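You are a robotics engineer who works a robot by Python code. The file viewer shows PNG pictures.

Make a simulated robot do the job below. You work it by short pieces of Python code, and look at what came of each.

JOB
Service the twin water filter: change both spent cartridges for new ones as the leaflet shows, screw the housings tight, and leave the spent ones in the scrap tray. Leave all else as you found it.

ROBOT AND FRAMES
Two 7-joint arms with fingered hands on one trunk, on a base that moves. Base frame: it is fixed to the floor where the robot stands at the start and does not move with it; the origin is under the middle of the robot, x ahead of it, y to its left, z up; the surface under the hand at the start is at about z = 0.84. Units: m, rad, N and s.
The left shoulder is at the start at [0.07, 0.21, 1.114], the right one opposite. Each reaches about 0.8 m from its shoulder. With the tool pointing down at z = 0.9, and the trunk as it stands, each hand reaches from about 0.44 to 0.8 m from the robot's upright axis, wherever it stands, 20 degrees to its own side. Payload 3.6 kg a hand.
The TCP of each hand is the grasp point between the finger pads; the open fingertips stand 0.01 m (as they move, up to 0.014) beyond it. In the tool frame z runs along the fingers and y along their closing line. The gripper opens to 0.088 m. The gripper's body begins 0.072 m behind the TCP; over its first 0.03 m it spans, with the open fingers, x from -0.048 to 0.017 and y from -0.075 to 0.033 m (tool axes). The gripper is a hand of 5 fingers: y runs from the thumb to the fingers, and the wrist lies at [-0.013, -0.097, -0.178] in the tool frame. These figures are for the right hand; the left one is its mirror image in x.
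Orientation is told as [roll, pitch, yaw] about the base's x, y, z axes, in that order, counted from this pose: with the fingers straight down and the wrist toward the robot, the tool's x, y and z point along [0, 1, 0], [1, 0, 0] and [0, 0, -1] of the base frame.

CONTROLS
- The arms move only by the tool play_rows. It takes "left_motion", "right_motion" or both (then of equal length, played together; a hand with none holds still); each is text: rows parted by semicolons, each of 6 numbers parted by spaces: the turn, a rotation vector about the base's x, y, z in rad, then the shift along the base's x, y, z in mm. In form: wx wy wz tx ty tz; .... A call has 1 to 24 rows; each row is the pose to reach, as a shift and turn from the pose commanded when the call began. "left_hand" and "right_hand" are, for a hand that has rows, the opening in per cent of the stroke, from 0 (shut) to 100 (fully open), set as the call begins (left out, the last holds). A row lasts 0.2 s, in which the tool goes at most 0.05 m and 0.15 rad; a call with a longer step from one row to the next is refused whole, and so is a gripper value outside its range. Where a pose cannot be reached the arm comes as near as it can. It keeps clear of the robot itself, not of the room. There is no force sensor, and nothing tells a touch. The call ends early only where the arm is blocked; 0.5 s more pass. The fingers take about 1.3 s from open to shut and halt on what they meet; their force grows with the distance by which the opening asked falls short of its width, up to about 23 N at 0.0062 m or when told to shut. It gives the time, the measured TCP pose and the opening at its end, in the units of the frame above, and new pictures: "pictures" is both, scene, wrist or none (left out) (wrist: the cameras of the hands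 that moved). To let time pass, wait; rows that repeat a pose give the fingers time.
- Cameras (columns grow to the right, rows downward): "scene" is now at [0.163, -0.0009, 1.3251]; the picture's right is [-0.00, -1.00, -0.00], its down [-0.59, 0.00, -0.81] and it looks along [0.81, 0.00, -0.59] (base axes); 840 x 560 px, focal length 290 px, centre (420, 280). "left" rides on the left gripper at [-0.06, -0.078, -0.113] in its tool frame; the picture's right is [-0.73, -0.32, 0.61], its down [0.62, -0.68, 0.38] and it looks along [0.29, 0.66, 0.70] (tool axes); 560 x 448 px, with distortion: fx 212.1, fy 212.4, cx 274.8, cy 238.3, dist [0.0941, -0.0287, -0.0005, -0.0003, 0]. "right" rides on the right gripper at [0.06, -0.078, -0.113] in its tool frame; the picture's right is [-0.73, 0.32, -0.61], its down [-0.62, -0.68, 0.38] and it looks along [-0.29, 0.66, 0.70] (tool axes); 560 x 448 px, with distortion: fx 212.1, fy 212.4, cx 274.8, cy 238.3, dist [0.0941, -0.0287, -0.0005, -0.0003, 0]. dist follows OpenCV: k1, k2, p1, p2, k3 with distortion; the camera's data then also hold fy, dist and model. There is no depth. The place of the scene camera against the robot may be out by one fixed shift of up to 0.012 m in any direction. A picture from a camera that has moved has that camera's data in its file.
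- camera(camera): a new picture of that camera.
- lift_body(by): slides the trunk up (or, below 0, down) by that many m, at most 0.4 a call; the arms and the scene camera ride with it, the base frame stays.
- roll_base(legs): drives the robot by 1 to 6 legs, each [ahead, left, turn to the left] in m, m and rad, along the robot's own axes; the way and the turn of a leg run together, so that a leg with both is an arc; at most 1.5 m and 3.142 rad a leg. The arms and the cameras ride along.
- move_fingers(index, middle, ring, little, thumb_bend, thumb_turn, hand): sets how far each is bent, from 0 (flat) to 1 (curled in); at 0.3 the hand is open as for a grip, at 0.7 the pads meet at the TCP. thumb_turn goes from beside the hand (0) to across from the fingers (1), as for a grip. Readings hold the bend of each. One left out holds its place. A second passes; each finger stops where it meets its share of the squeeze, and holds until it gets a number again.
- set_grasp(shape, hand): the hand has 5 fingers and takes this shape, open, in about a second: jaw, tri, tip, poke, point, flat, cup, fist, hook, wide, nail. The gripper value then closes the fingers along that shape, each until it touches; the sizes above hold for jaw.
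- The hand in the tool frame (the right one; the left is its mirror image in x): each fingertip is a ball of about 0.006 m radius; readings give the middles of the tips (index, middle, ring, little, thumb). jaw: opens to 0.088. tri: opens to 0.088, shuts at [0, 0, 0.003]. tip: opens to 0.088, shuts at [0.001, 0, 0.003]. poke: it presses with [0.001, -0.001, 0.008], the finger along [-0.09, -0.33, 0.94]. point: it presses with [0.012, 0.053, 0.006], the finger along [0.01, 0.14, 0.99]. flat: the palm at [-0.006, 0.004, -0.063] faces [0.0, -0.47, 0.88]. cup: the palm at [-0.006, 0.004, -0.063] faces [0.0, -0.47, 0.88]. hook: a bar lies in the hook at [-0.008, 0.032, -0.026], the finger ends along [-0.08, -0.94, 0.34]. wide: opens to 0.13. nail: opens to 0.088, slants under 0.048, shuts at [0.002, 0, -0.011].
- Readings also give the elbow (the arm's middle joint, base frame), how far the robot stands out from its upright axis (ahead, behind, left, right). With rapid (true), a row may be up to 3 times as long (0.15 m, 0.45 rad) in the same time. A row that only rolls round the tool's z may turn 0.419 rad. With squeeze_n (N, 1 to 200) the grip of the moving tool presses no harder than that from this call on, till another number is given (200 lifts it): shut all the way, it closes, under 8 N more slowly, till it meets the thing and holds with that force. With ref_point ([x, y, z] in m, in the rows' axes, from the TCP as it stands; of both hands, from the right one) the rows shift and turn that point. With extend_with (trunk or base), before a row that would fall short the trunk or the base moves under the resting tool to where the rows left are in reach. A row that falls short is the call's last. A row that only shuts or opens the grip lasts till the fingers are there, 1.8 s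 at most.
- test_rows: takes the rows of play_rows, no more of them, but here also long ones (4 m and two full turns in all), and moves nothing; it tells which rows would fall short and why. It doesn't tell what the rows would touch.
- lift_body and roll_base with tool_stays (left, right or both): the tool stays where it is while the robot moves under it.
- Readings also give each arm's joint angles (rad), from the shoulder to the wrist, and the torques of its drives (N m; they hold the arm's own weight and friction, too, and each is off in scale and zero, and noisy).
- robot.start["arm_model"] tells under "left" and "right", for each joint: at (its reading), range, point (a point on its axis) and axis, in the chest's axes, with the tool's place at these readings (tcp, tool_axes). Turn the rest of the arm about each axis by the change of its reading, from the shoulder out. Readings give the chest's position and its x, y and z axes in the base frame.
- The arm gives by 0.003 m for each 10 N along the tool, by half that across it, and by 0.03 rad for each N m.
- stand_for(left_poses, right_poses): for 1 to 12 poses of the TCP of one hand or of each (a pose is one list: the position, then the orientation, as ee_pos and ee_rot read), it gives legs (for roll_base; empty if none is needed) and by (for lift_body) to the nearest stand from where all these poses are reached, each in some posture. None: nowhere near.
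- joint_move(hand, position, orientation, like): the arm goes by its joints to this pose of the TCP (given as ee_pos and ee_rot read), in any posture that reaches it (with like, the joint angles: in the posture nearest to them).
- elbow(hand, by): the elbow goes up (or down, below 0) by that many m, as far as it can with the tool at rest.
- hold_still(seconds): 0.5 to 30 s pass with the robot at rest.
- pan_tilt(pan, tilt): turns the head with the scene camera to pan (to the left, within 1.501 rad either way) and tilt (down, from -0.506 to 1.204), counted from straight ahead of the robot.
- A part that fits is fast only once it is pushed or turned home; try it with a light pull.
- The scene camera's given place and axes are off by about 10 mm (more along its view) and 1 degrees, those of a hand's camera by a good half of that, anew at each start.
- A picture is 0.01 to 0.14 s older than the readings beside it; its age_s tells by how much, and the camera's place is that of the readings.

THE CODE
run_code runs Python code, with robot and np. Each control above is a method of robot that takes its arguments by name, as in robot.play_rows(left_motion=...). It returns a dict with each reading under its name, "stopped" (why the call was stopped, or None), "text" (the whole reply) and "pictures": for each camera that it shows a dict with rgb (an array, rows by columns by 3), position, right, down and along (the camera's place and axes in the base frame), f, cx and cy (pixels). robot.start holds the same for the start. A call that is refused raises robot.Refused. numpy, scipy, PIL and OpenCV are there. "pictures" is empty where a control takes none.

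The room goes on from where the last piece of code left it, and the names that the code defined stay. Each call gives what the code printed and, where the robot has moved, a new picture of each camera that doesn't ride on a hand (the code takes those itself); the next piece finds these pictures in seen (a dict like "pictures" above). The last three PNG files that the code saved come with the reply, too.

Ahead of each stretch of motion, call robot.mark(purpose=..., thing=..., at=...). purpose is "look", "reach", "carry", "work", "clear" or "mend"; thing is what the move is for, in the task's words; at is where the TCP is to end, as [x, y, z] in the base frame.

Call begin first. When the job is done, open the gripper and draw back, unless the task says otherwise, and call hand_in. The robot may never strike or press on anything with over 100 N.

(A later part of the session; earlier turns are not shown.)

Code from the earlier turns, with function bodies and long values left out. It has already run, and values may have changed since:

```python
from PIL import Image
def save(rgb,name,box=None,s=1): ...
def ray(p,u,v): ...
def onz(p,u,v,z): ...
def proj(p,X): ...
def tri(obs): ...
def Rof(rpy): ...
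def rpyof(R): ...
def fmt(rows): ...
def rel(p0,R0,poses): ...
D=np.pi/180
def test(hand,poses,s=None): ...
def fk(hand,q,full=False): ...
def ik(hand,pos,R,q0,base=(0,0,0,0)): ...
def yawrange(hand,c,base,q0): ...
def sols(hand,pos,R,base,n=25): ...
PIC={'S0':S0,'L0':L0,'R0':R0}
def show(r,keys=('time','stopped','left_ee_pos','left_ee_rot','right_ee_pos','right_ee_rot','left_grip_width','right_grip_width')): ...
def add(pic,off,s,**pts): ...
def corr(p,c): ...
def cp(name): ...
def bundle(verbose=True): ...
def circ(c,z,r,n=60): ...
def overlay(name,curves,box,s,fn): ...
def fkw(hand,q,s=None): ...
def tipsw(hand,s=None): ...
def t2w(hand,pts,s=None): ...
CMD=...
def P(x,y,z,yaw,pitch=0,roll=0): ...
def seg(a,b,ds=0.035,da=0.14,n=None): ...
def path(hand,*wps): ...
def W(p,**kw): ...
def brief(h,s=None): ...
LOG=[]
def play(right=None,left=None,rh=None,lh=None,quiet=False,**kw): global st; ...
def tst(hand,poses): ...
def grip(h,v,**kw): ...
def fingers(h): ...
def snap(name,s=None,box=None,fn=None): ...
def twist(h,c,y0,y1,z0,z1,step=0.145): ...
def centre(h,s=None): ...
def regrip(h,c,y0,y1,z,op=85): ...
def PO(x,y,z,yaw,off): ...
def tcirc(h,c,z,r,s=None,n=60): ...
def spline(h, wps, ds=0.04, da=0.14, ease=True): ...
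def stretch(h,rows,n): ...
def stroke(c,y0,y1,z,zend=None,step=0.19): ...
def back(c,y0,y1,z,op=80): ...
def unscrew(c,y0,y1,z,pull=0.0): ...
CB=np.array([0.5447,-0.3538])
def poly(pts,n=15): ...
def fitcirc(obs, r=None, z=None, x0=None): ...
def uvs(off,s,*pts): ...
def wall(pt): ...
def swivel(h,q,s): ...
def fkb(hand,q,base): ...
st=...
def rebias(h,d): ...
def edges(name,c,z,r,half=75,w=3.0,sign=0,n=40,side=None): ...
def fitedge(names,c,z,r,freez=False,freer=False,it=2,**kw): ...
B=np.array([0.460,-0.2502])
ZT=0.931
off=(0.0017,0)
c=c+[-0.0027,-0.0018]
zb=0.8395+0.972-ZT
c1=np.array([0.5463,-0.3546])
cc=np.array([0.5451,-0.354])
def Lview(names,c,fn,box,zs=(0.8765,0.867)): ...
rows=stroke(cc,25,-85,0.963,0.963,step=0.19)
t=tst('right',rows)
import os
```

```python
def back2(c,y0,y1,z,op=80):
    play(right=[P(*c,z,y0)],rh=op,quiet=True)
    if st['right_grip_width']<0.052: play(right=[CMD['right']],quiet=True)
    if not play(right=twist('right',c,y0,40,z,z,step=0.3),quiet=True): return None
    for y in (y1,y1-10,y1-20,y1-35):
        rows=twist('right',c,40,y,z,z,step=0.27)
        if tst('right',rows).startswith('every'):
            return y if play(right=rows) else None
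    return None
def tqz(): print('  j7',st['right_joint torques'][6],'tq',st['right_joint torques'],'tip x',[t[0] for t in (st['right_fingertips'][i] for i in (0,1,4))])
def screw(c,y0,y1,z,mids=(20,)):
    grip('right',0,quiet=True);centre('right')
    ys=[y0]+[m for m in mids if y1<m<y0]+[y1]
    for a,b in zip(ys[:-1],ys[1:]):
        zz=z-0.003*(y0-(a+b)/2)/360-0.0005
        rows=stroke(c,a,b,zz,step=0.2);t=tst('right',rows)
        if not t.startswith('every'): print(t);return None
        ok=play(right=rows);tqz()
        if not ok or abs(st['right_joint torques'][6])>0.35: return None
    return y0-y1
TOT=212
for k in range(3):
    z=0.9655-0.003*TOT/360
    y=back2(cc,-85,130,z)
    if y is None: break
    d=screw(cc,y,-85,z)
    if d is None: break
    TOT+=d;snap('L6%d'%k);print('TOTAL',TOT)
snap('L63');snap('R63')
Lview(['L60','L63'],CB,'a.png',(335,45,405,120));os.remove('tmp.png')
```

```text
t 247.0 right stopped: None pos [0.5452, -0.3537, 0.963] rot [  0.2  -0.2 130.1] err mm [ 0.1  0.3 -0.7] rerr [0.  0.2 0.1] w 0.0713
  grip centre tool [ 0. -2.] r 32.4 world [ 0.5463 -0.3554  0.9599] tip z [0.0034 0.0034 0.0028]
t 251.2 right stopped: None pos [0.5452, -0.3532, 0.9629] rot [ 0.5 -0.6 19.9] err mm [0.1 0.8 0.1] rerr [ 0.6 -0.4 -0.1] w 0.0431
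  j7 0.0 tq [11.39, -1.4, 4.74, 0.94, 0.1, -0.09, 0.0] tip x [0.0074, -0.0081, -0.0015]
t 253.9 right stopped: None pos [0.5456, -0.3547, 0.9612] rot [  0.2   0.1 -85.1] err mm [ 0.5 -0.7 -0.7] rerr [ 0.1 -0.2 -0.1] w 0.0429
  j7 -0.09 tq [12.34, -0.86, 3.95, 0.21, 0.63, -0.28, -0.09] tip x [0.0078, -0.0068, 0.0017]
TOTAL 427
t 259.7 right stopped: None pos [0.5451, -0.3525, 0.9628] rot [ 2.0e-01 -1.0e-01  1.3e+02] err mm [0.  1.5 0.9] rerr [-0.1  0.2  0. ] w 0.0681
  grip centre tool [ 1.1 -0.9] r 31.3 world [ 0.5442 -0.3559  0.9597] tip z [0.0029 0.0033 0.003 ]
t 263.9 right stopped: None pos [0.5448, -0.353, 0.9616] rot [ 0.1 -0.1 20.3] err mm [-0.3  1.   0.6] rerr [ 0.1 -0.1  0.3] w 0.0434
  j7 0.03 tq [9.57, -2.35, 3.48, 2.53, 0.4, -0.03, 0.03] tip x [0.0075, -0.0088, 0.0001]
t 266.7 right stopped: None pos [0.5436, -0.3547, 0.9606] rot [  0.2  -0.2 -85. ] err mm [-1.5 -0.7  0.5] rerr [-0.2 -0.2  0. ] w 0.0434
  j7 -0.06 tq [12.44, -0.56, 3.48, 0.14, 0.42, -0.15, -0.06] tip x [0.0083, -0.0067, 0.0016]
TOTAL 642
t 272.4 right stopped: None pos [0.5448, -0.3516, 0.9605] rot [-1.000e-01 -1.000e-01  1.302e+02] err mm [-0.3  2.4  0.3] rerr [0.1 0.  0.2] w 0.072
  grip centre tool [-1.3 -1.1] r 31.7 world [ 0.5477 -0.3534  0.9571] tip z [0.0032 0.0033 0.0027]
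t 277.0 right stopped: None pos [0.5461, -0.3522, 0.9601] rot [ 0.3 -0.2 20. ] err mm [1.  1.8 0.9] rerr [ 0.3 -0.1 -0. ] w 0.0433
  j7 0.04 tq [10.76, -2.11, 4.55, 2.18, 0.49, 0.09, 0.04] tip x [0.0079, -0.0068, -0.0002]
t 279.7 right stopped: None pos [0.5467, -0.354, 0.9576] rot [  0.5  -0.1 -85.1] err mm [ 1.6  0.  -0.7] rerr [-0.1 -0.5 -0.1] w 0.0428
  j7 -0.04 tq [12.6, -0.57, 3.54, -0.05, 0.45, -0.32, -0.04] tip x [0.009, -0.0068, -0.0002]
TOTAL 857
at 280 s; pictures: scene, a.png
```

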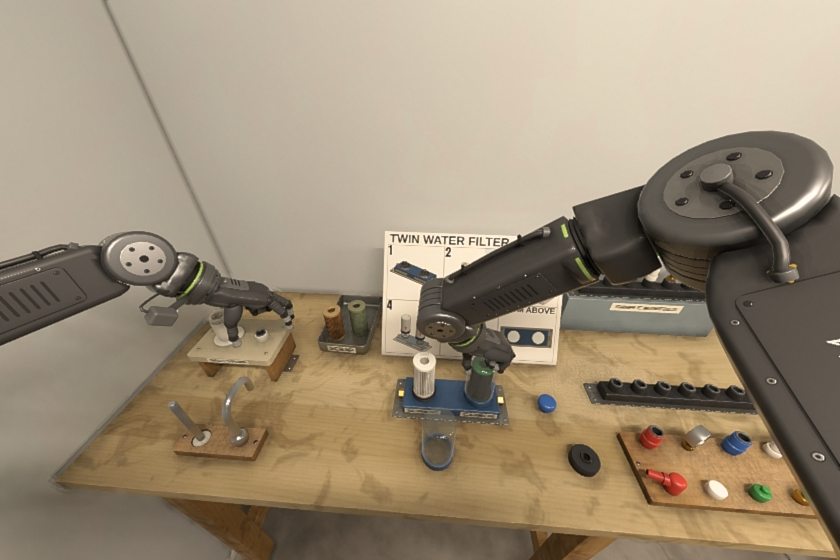

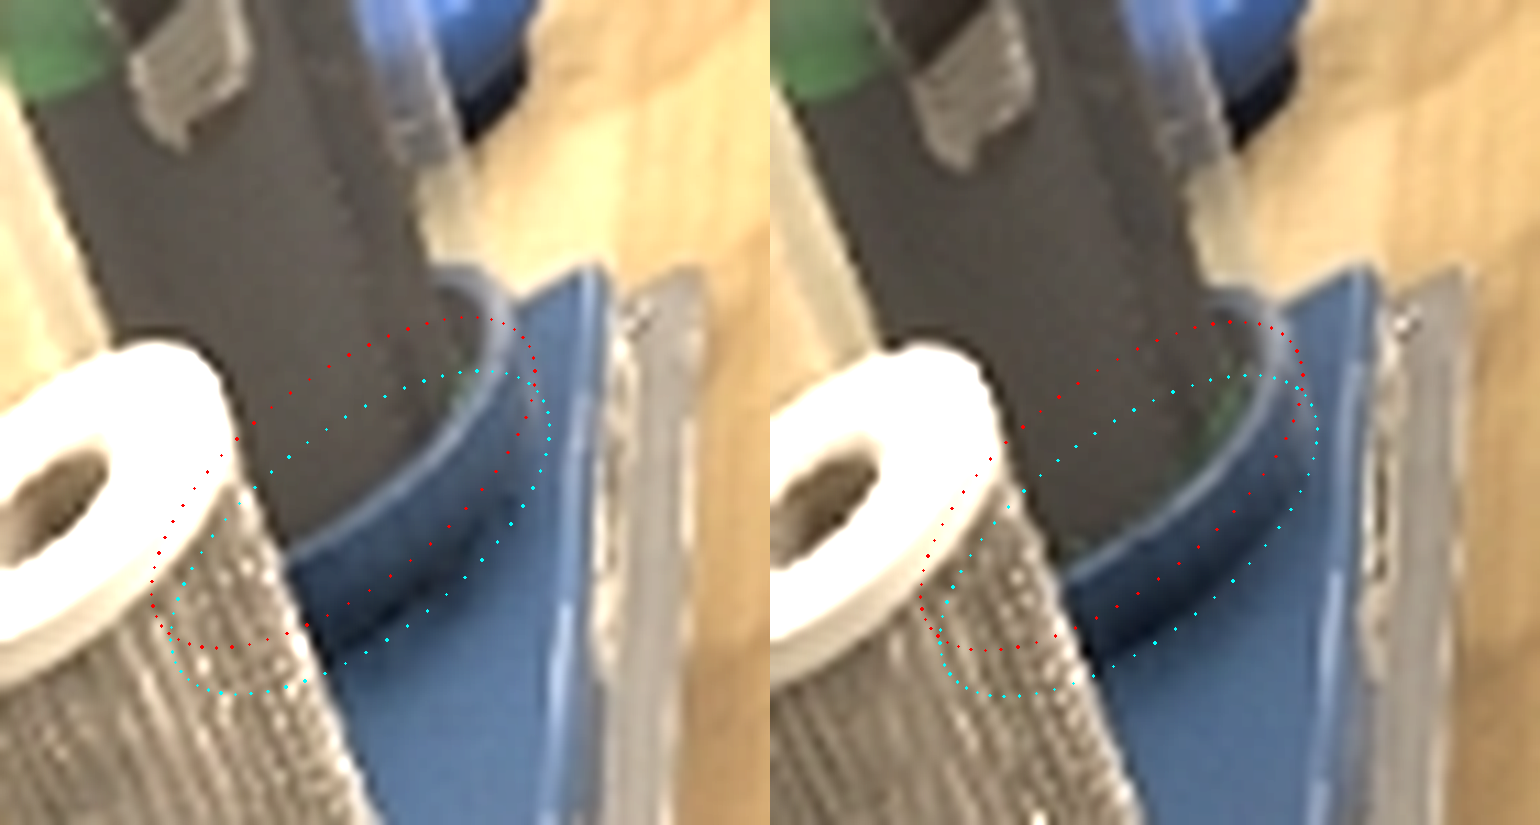

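```python
z=0.9655-0.003*TOT/360
y=back2(cc,-85,130,z)
d=screw(cc,y,-85,z,mids=(20,-35)) if y is not None else None
print(d,rpyof(CMD['right'][1])/D)
snap('L64');snap('R64')
Lview(['L63','L64'],CB,'a.png',(335,45,405,120));os.remove('tmp.png')
save(PIC['R64']['rgb'],'b.png',(100,150,400,420),4)
```

```text
t 285.4 right stopped: None pos [0.5431, -0.3534, 0.9586] rot [-1.000e-01  0.000e+00  1.299e+02] err mm [-2.   0.6  0.2] rerr [ 0.1 -0.1 -0.1] w 0.0688
  grip centre tool [-1.7 -1.3] r 31.5 world [ 0.5458 -0.3533  0.9561] tip z [0.0025 0.0026 0.0029]
t 290.0 right stopped: None pos [0.5456, -0.3532, 0.9577] rot [ 0.4 -0.1 19.7] err mm [0.5 0.8 0.3] rerr [ 0.4  0.  -0.3] w 0.0431
  j7 0.0 tq [10.08, -0.29, 4.26, 2.05, 0.21, -0.01, 0.0] tip x [0.0075, -0.0086, 0.0]
t 291.7 right stopped: None pos [0.5447, -0.3538, 0.9574] rot [  0.2  -0.2 -35.1] err mm [-0.4  0.2  0.7] rerr [ 0.1 -0.3 -0.1] w 0.0431
  j7 -0.08 tq [11.33, -1.39, 3.65, 1.48, 0.45, -0.11, -0.08] tip x [0.0075, -0.0086, 0.0007]
t 293.3 right stopped: None pos [0.5451, -0.3536, 0.957] rot [  0.2   0.1 -84.6] err mm [0.  0.4 0.7] rerr [ 0.1 -0.2  0.4] w 0.043
  j7 0.0 tq [11.19, -0.58, 2.85, 0.58, 1.05, -0.51, 0.0] tip x [0.0075, -0.0071, -0.0015]
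215 [  0.   0. -85.]
at 293 s; pictures: scene, a.png, b.png
```

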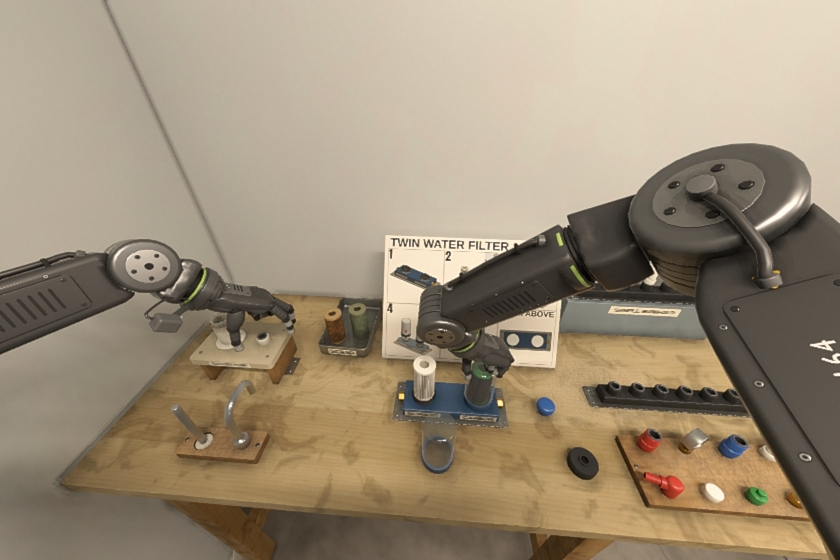

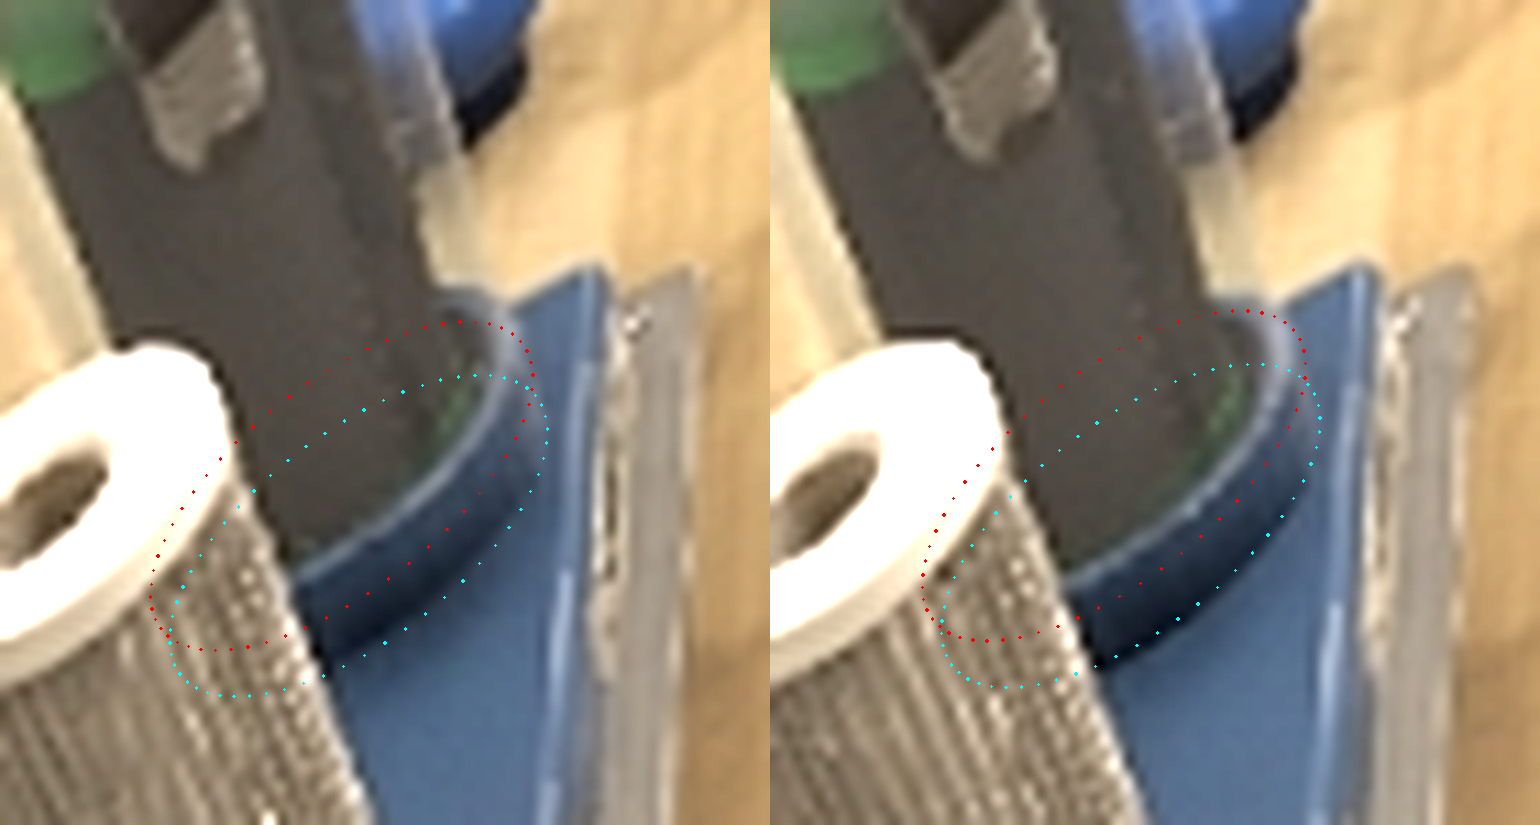

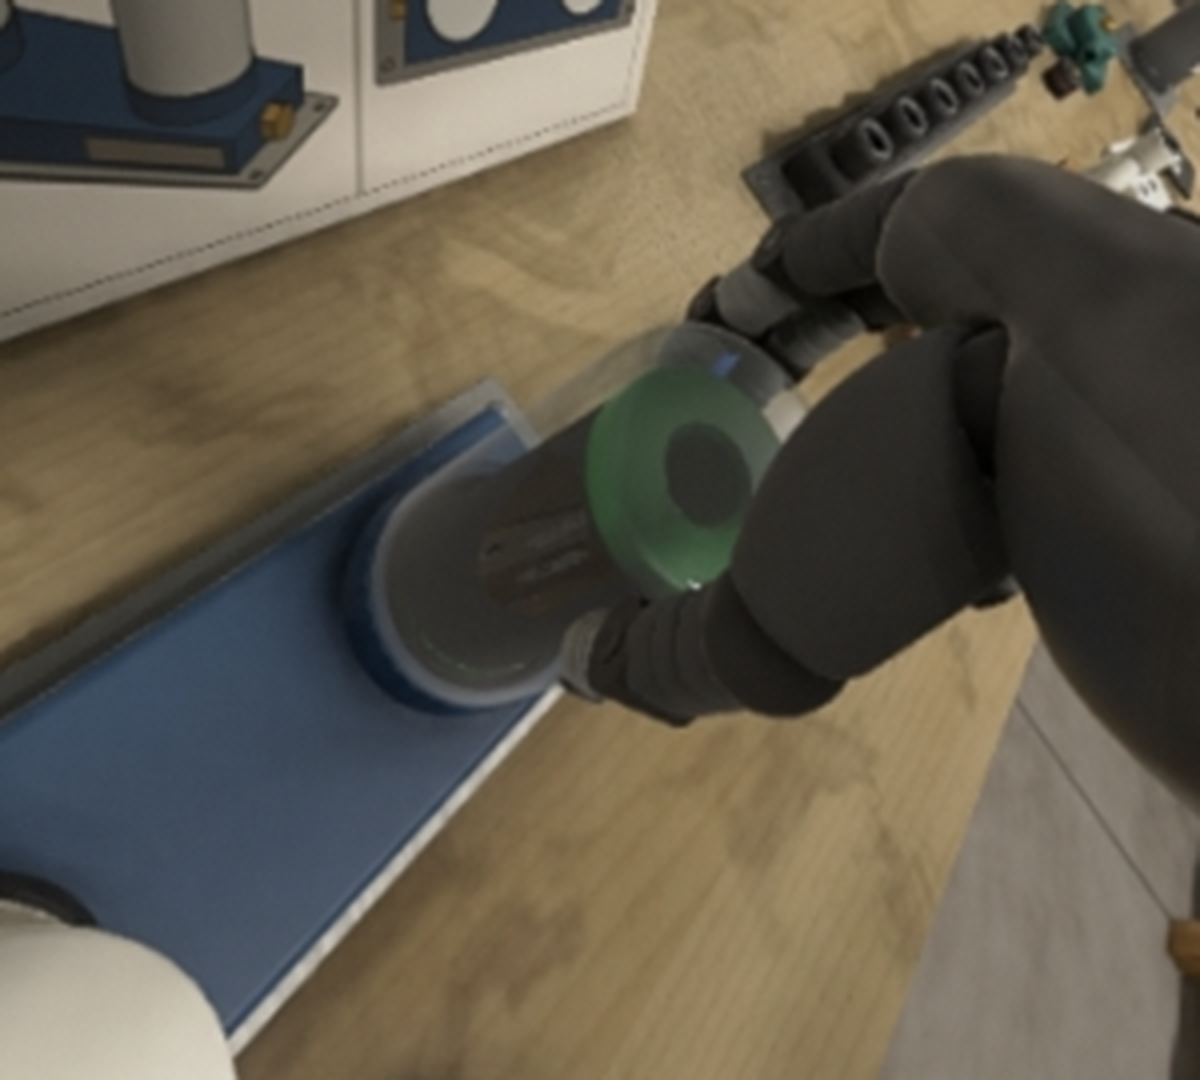

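```python
TOT=1072;z=0.9568
play(right=[P(*cc,z,-85)],rh=80,quiet=True)
play(right=twist('right',cc,-85,40,z,z,step=0.3));tqz()
grip('right',0);centre('right');tqz()
for a,b in ((40,20),(20,0)):
    ok=play(right=twist('right',cc,a,b,z,z,step=0.1));tqz();snap('R65_%d'%b);snap('L65_%d'%b)
    lag=(st['right_ee_rot'][2]/D-b)
    if not ok or lag>1.2: break
save(PIC['R65_%d'%b]['rgb'],'b.png',(100,150,400,420),4)
```

```text
t 297.1 right stopped: None pos [0.5451, -0.3541, 0.9561] rot [ 0.  -0.1 40. ] err mm [ 0.  -0.1 -0.7] rerr [ 0.1 -0.1 -0. ] w 0.0689
  j7 -0.04 tq [11.51, -1.23, 5.12, 0.38, 0.03, 0.43, -0.04] tip x [0.0084, -0.0073, 0.0005]
t 298.7 right stopped: None pos [0.5452, -0.353, 0.9573] rot [ 0.   0.1 39.6] err mm [0.1 1.  0.5] rerr [-0.   0.  -0.4] w 0.0449
  grip centre tool [-2.4  0.5] r 31.1 world [ 0.5471 -0.3546  0.9543] tip z [0.0032 0.0027 0.003 ]
  j7 -0.03 tq [12.16, -1.69, 4.79, 0.05, -0.08, 0.36, -0.03] tip x [0.008, -0.0074, -0.0004]
t 300.0 right stopped: None pos [0.5446, -0.3532, 0.956] rot [-0.1 -0.2 20.4] err mm [-0.5  0.8 -0.8] rerr [ 0.  -0.2  0.4] w 0.0428
  j7 0.24 tq [12.62, 0.9, 5.56, -0.62, -0.48, -0.44, 0.24] tip x [0.0098, -0.0074, -0.0025]
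t 301.6 right stopped: None pos [0.545, -0.3456, 0.9559] rot [0.3 0.1 1.7] err mm [-0.1  8.4 -0.9] rerr [0.3 0.1 1.7] w 0.0387
  j7 0.12 tq [12.11, 5.65, 2.36, -3.43, -0.56, -3.18, 0.12] tip x [0.0095, -0.0073, 0.0098]
at 302 s; pictures: scene, b.png
```

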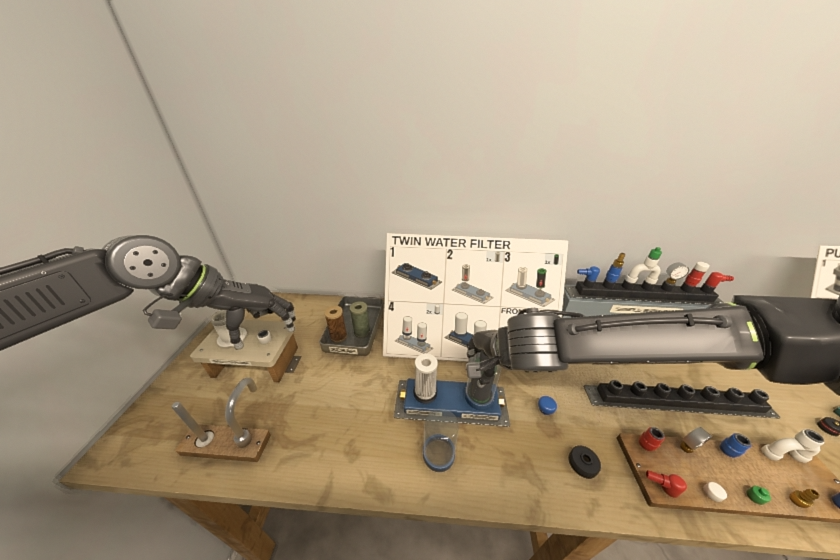

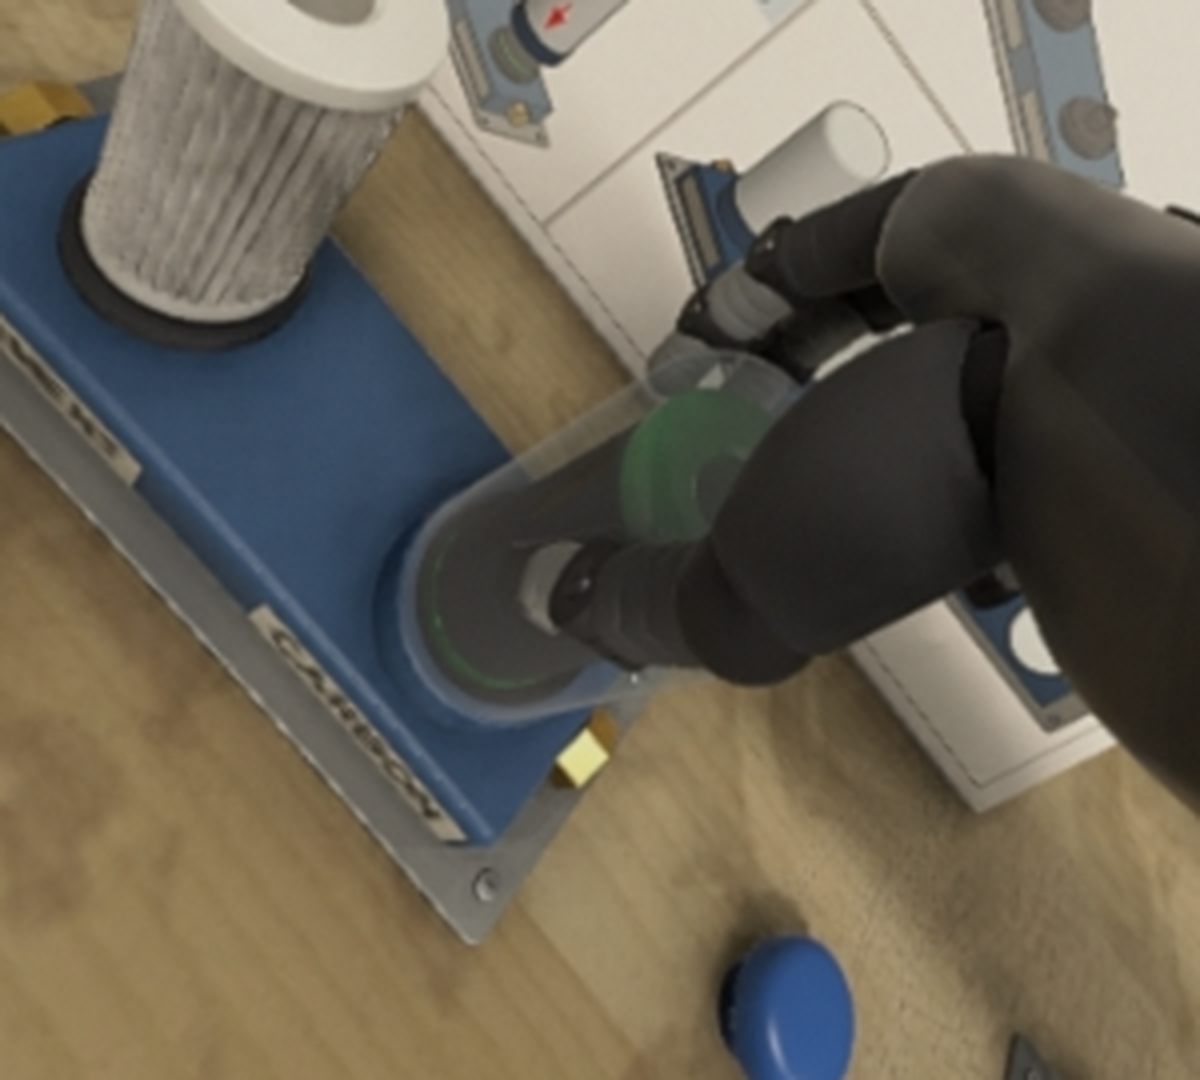

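```python
robot.mark(purpose='clear',thing='carbon housing',at=[0.5451,-0.354,1.005])
play(right=[CMD['right']]*2,rh=88)
print(st['right_grip_width'])
if st['right_grip_width']<0.06: play(right=[CMD['right']])
print(st['right_grip_width'])
rows=spline('right',[(0.5451,-0.354,0.995,3),(0.52,-0.32,1.01,35),(0.47,-0.262,1.0,75),(B[0],B[1],0.97,85)])
print(len(rows),tst('right',rows))
for r in rows: print(r[0].round(4),(rpyof(r[1])/D).round(1))
snap('S1',3,(330,130,660,420)); snap('L1',2)
```

```text
t 303.6 right stopped: None pos [0.5446, -0.3533, 0.9569] rot [0.1 0.1 0.1] err mm [-0.5  0.7  0.1] rerr [0.1 0.1 0.1] w 0.0789
0.0789
0.0789
13 every row is in reach
[ 0.5451 -0.354   0.9755] [0.  0.  0.9]
[ 0.544  -0.3525  0.9998] [0.  0.  6.4]
[ 0.5389 -0.3454  1.0052] [ 0.   0.  13.9]
[ 0.5326 -0.3368  1.0081] [ 0.   0.  21.4]
[ 0.5258 -0.3276  1.0096] [ 0.   0.  28.9]
[ 0.5187 -0.3183  1.01  ] [ 0.   0.  36.4]
[ 0.5103 -0.3081  1.0096] [ 0.   0.  43.8]
[ 0.5006 -0.2969  1.0086] [ 0.   0.  51.3]
[ 0.4904 -0.2854  1.0068] [ 0.   0.  58.8]
[ 0.4804 -0.274   1.0042] [ 0.   0.  66.3]
[ 0.4714 -0.2636  1.0007] [ 0.   0.  73.8]
[ 0.4636 -0.2545  0.9842] [ 0.   0.  81.3]
[ 0.46   -0.2502  0.97  ] [ 0.  0. 85.]
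at 304 s; pictures: scene, s.png, l.png
```

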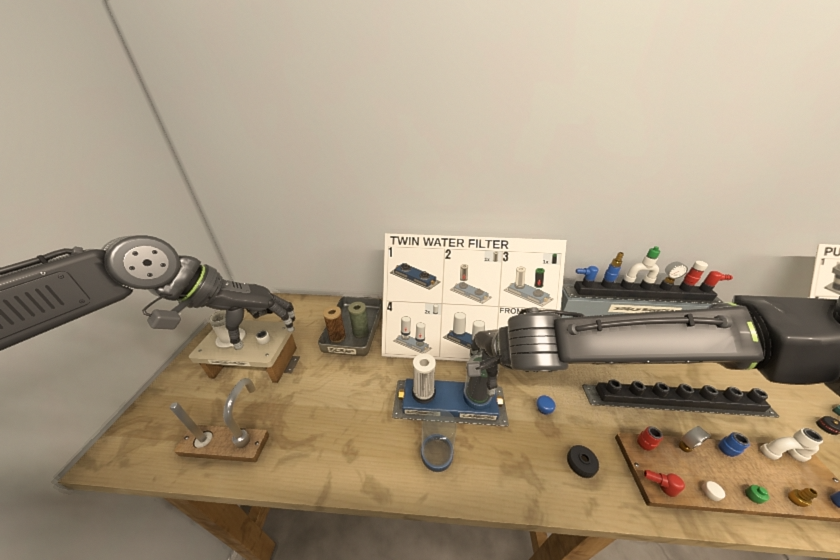

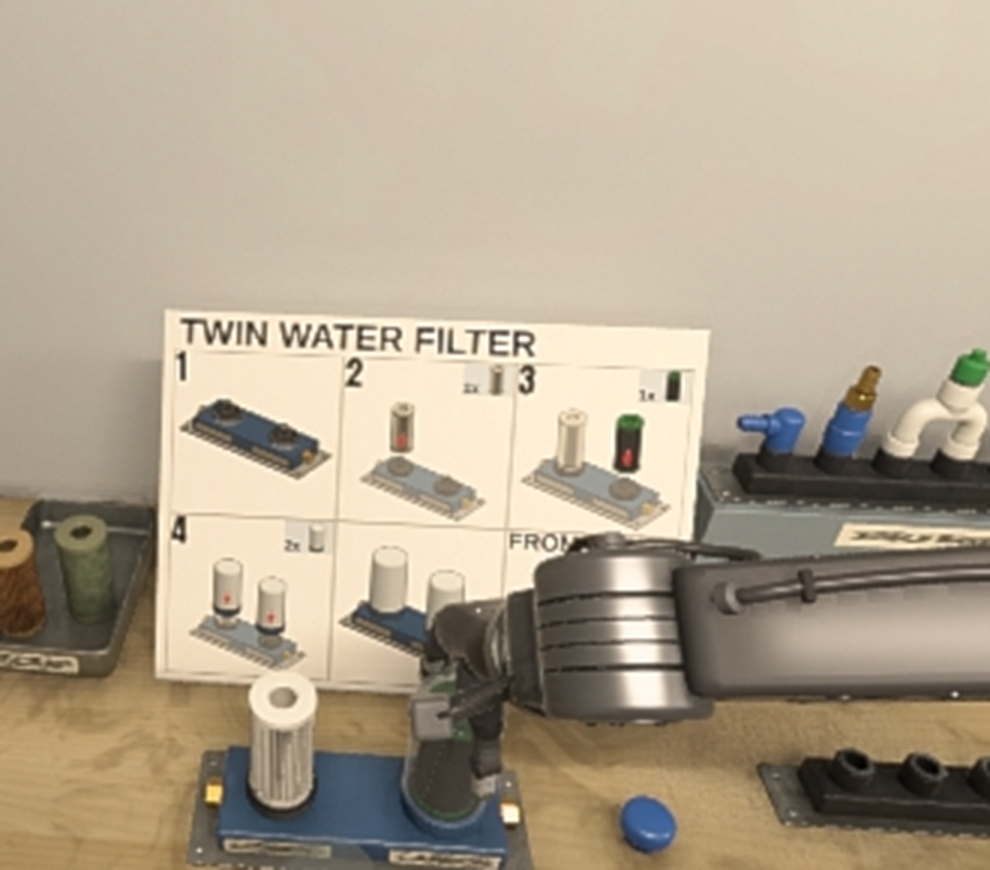

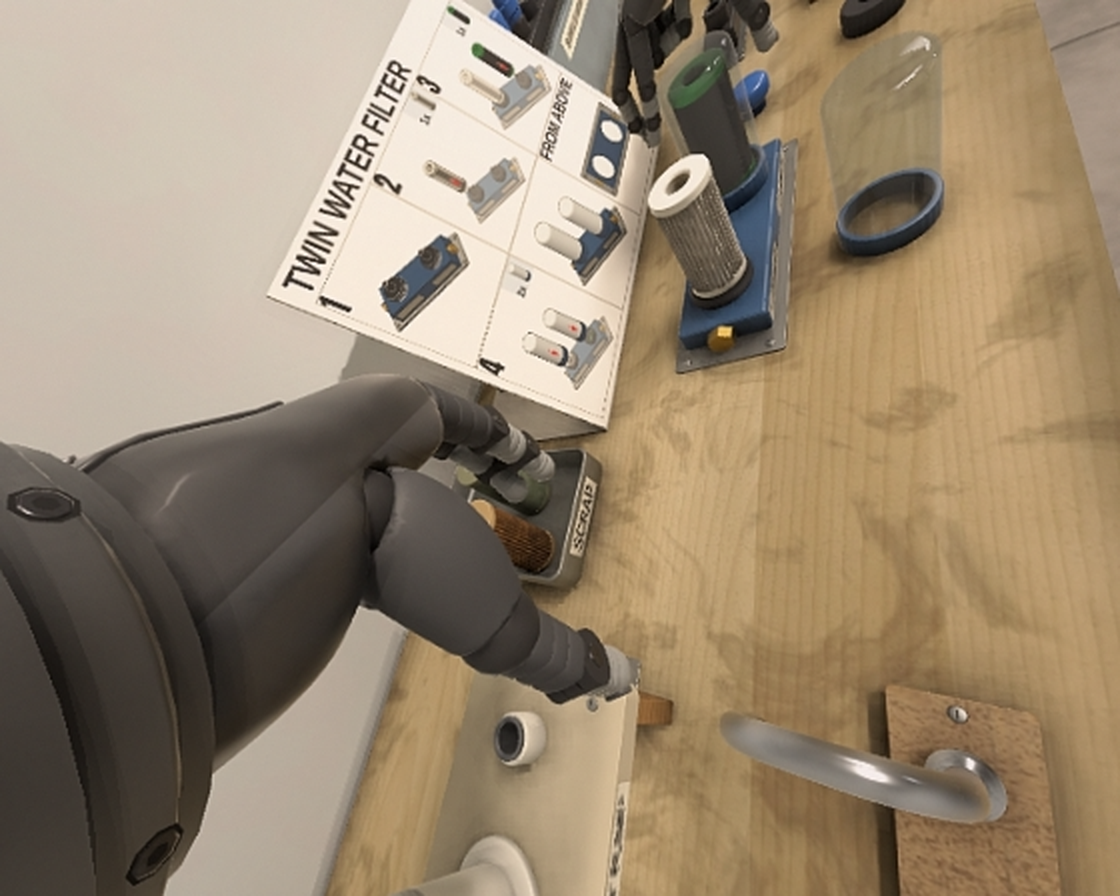

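```python
overlay('S1',[circ(B,0.8395,0.0298),circ(B,0.8495,0.0298)],(400,410,480,490),10,'s.png')
overlay('L1',[circ(B,0.8395,0.0298),circ(B,0.8495,0.0298)],(400,10,490,140),7,'l.png')
for n in (['S1'],['L1'],['S1','L1']):
    try: print(n,fitedge(n,B,0.8395,0.0298))
    except Exception as e: print(e)
```

```text
['S1'] (array([ 0.4601, -0.2503]), 0.8395, 0.0298, np.float64(0.43), [40])
['L1'] (array([ 0.4622, -0.2488]), 0.8395, 0.0298, np.float64(0.58), [35])
['S1', 'L1'] (array([ 0.4609, -0.2495]), 0.8395, 0.0298, np.float64(0.61), [38, 36])
at 304 s; pictures: s.png, l.png
```

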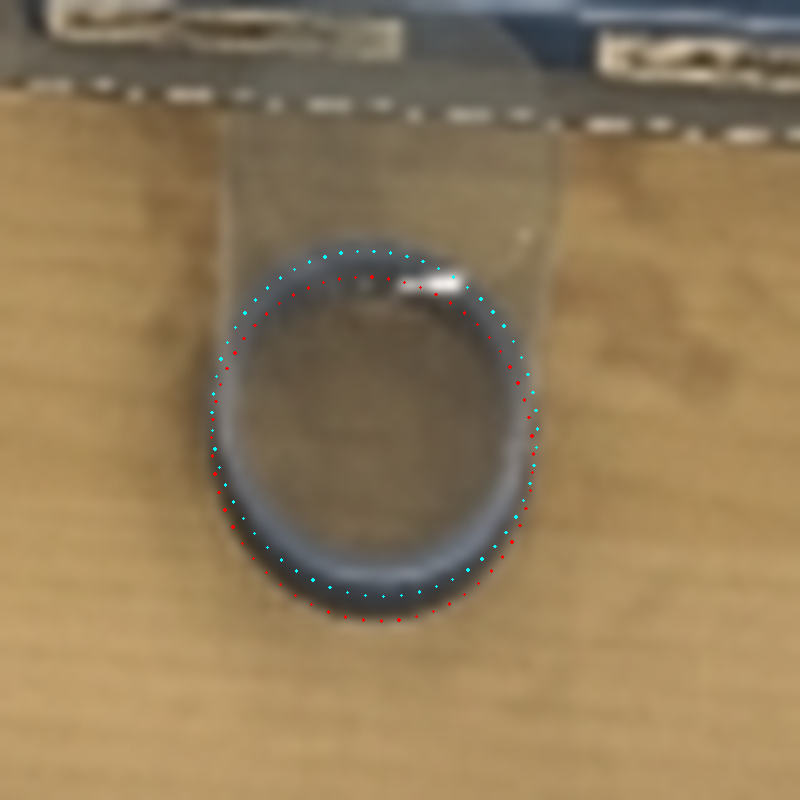

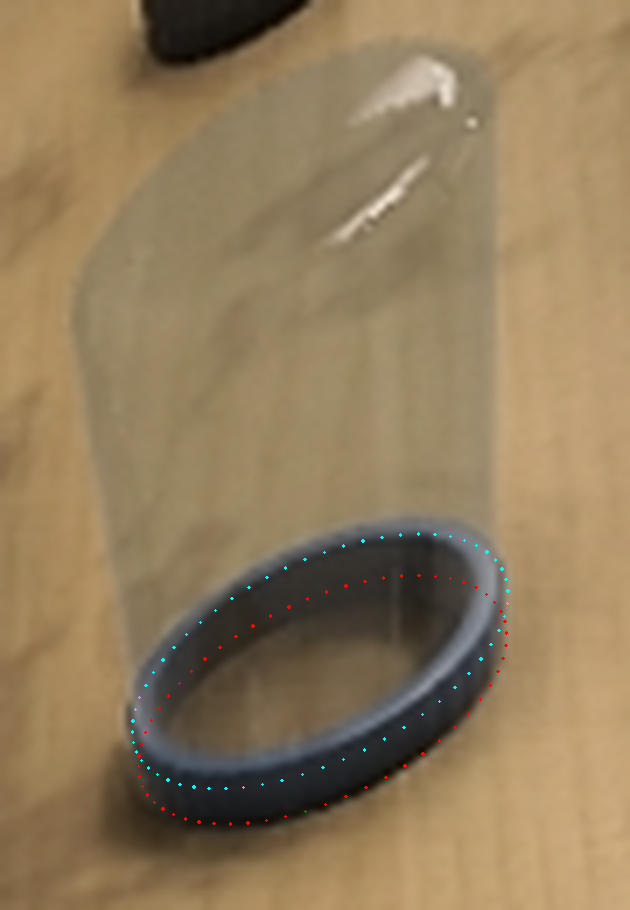

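```python
robot.mark(purpose='reach',thing='sediment housing',at=[B[0],B[1],ZT])
rows=spline('right',[(0.5451,-0.354,0.995,3),(0.52,-0.32,1.01,35),(0.472,-0.264,1.0,75),(B[0],B[1],0.97,85),(B[0],B[1],ZT,85)])
t=tst('right',rows);print(len(rows),t)
if t.startswith('every'):
    ok=play(right=rows)
    fingers('right')
    err=np.array(st['right_ee_pos'])-CMD['right'][0]
    if ok and np.linalg.norm(err)<0.003:
        grip('right',0);centre('right');fingers('right')
snap('R1',2);snap('L2');snap('S2')
```

```text
14 every row is in reach
t 307.1 right stopped: None pos [0.4609, -0.251, 0.929] rot [ 0.3  0.1 85.1] err mm [ 0.9 -0.8 -2. ] rerr [-0.   0.3  0.1] w 0.0788
  tips [[0.0076, 0.0418, 0.0049], [-0.0067, 0.0447, 0.0037], [-0.0203, -0.0056, -0.0466], [-0.0299, -0.0072, -0.0515], [0.0018, -0.0456, 0.0021]] bend [0.35, 0.34, 0.95, 0.96, 0.36, 0.98] 
  q [1.637, 0.7, -2.002, 1.998, 1.808, -0.611, -0.567] tq [12.29, -0.34, 4.94, 1.52, 0.13, 0.21, -0.02]
t 309.1 right stopped: None pos [0.4612, -0.2503, 0.9297] rot [ 0.2  0.1 85.1] err mm [ 1.2 -0.1 -1.3] rerr [-0.   0.2  0.1] w 0.0522
  grip centre tool [7.5 2. ] r 33.6 world [ 0.4539 -0.2477  0.9267] tip z [0.0068 0.0029 0.0032]
  tips [[0.0067, 0.0356, 0.0068], [-0.0082, 0.0317, 0.0029], [-0.0214, -0.0056, -0.0508], [-0.03, -0.0059, -0.0563], [0.0002, -0.0308, 0.0032]] bend [0.39, 0.47, 0.99, 1.0, 0.53, 1.0] 
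  q [1.639, 0.702, -2.0, 2.0, 1.808, -0.611, -0.565] tq [11.16, -0.45, 4.27, 0.82, 0.09, 0.05, -0.08]
at 309 s; pictures: scene, r.png
```

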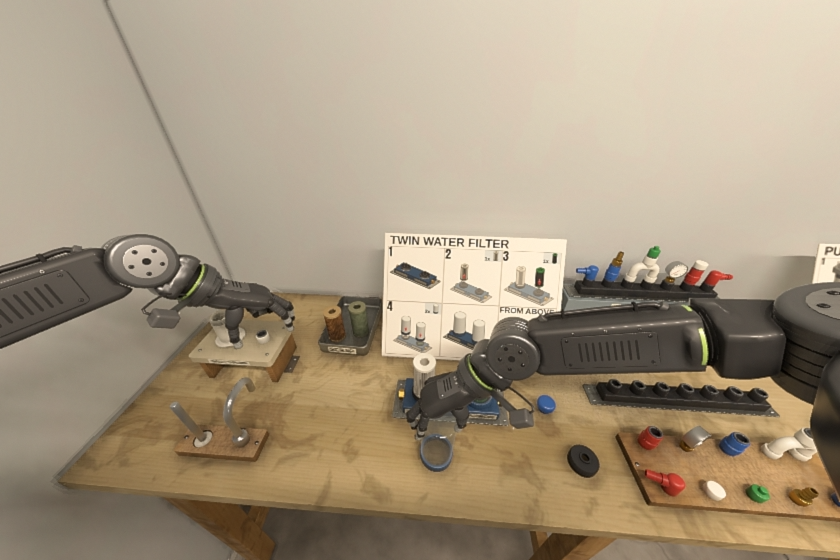

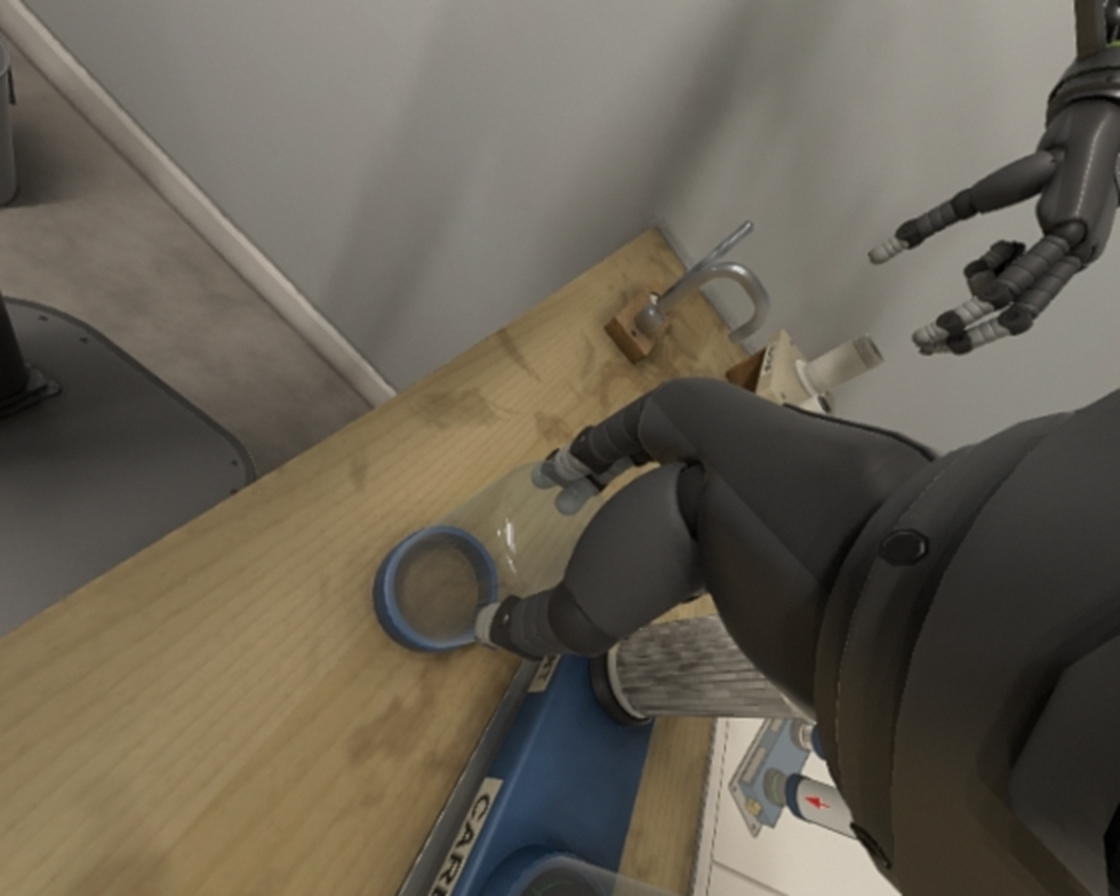

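```python
for s in LOG:
    if s.get('right_shape')=='tri' and 0.044<s['right_grip_width']<0.056 and s['time']>170:
        t=np.array(s['right_fingertips'])[[0,1,4]]
        print(s['time'],s['right_ee_pos'],round(s['right_ee_rot'][2]/D),s['right_grip_width'],(t*1000).round(1).tolist(),s['right_bend'][:2],s['right_bend'][4])
overlay('S2',[circ(B,0.8395,0.0298),circ(B,0.8495,0.0298)],(395,390,485,490),9,'s.png')
overlay('L2',[circ(B,0.8395,0.0298),circ(B,0.8495,0.0298)],(380,0,510,140),7,'l.png')
overlay('R1',[circ(B,0.8395,0.0298),circ(B,0.8495,0.0298)],(170,190,330,340),6,'r.png')
for n in (['S2'],['L2'],['R1']):
    try: print(n,fitedge(n,B,0.8395,0.0298))
    except Exception as e: print(e)
```

```text
228.4 [0.4323, -0.3707, 0.9315] 85 0.0512 [[6.9, 31.0, 3.1], [-7.8, 31.5, 2.9], [0.9, -31.5, 2.6]] [0.47, 0.47] 0.47
248.4 [0.5451, -0.3539, 0.9629] 130 0.0522 [[6.1, 29.9, 3.4], [-6.6, 29.8, 3.4], [-0.2, -34.4, 2.8]] [0.48, 0.48] 0.45
261.1 [0.5445, -0.3545, 0.9627] 130 0.0472 [[7.5, 29.7, 2.9], [-7.7, 29.1, 3.3], [0.1, -32.2, 3.0]] [0.48, 0.48] 0.5
274.2 [0.546, -0.3534, 0.9601] 130 0.0462 [[8.1, 29.2, 3.2], [-7.1, 30.1, 3.3], [1.4, -32.7, 2.7]] [0.49, 0.49] 0.48
287.2 [0.5436, -0.3534, 0.9591] 130 0.0444 [[7.6, 28.8, 2.5], [-6.8, 29.8, 2.6], [-0.5, -32.8, 2.9]] [0.49, 0.49] 0.51
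298.7 [0.5452, -0.353, 0.9573] 40 0.0449 [[8.0, 29.8, 3.2], [-7.4, 31.2, 2.7], [-0.4, -30.6, 3.0]] [0.48, 0.47] 0.51
309.1 [0.4612, -0.2503, 0.9297] 85 0.0522 [[6.7, 35.6, 6.8], [-8.2, 31.7, 2.9], [0.2, -30.8, 3.2]] [0.39, 0.47] 0.53
['S2'] (array([ 0.4599, -0.2483]), 0.8395, 0.0298, np.float64(0.43), [40])
['L2'] (array([ 0.4609, -0.2478]), 0.8395, 0.0298, np.float64(0.51), [37])
['R1'] (array([ 0.4591, -0.2477]), 0.8395, 0.0298, np.float64(0.61), [38])
at 309 s; pictures: s.png, l.png, r.png
```

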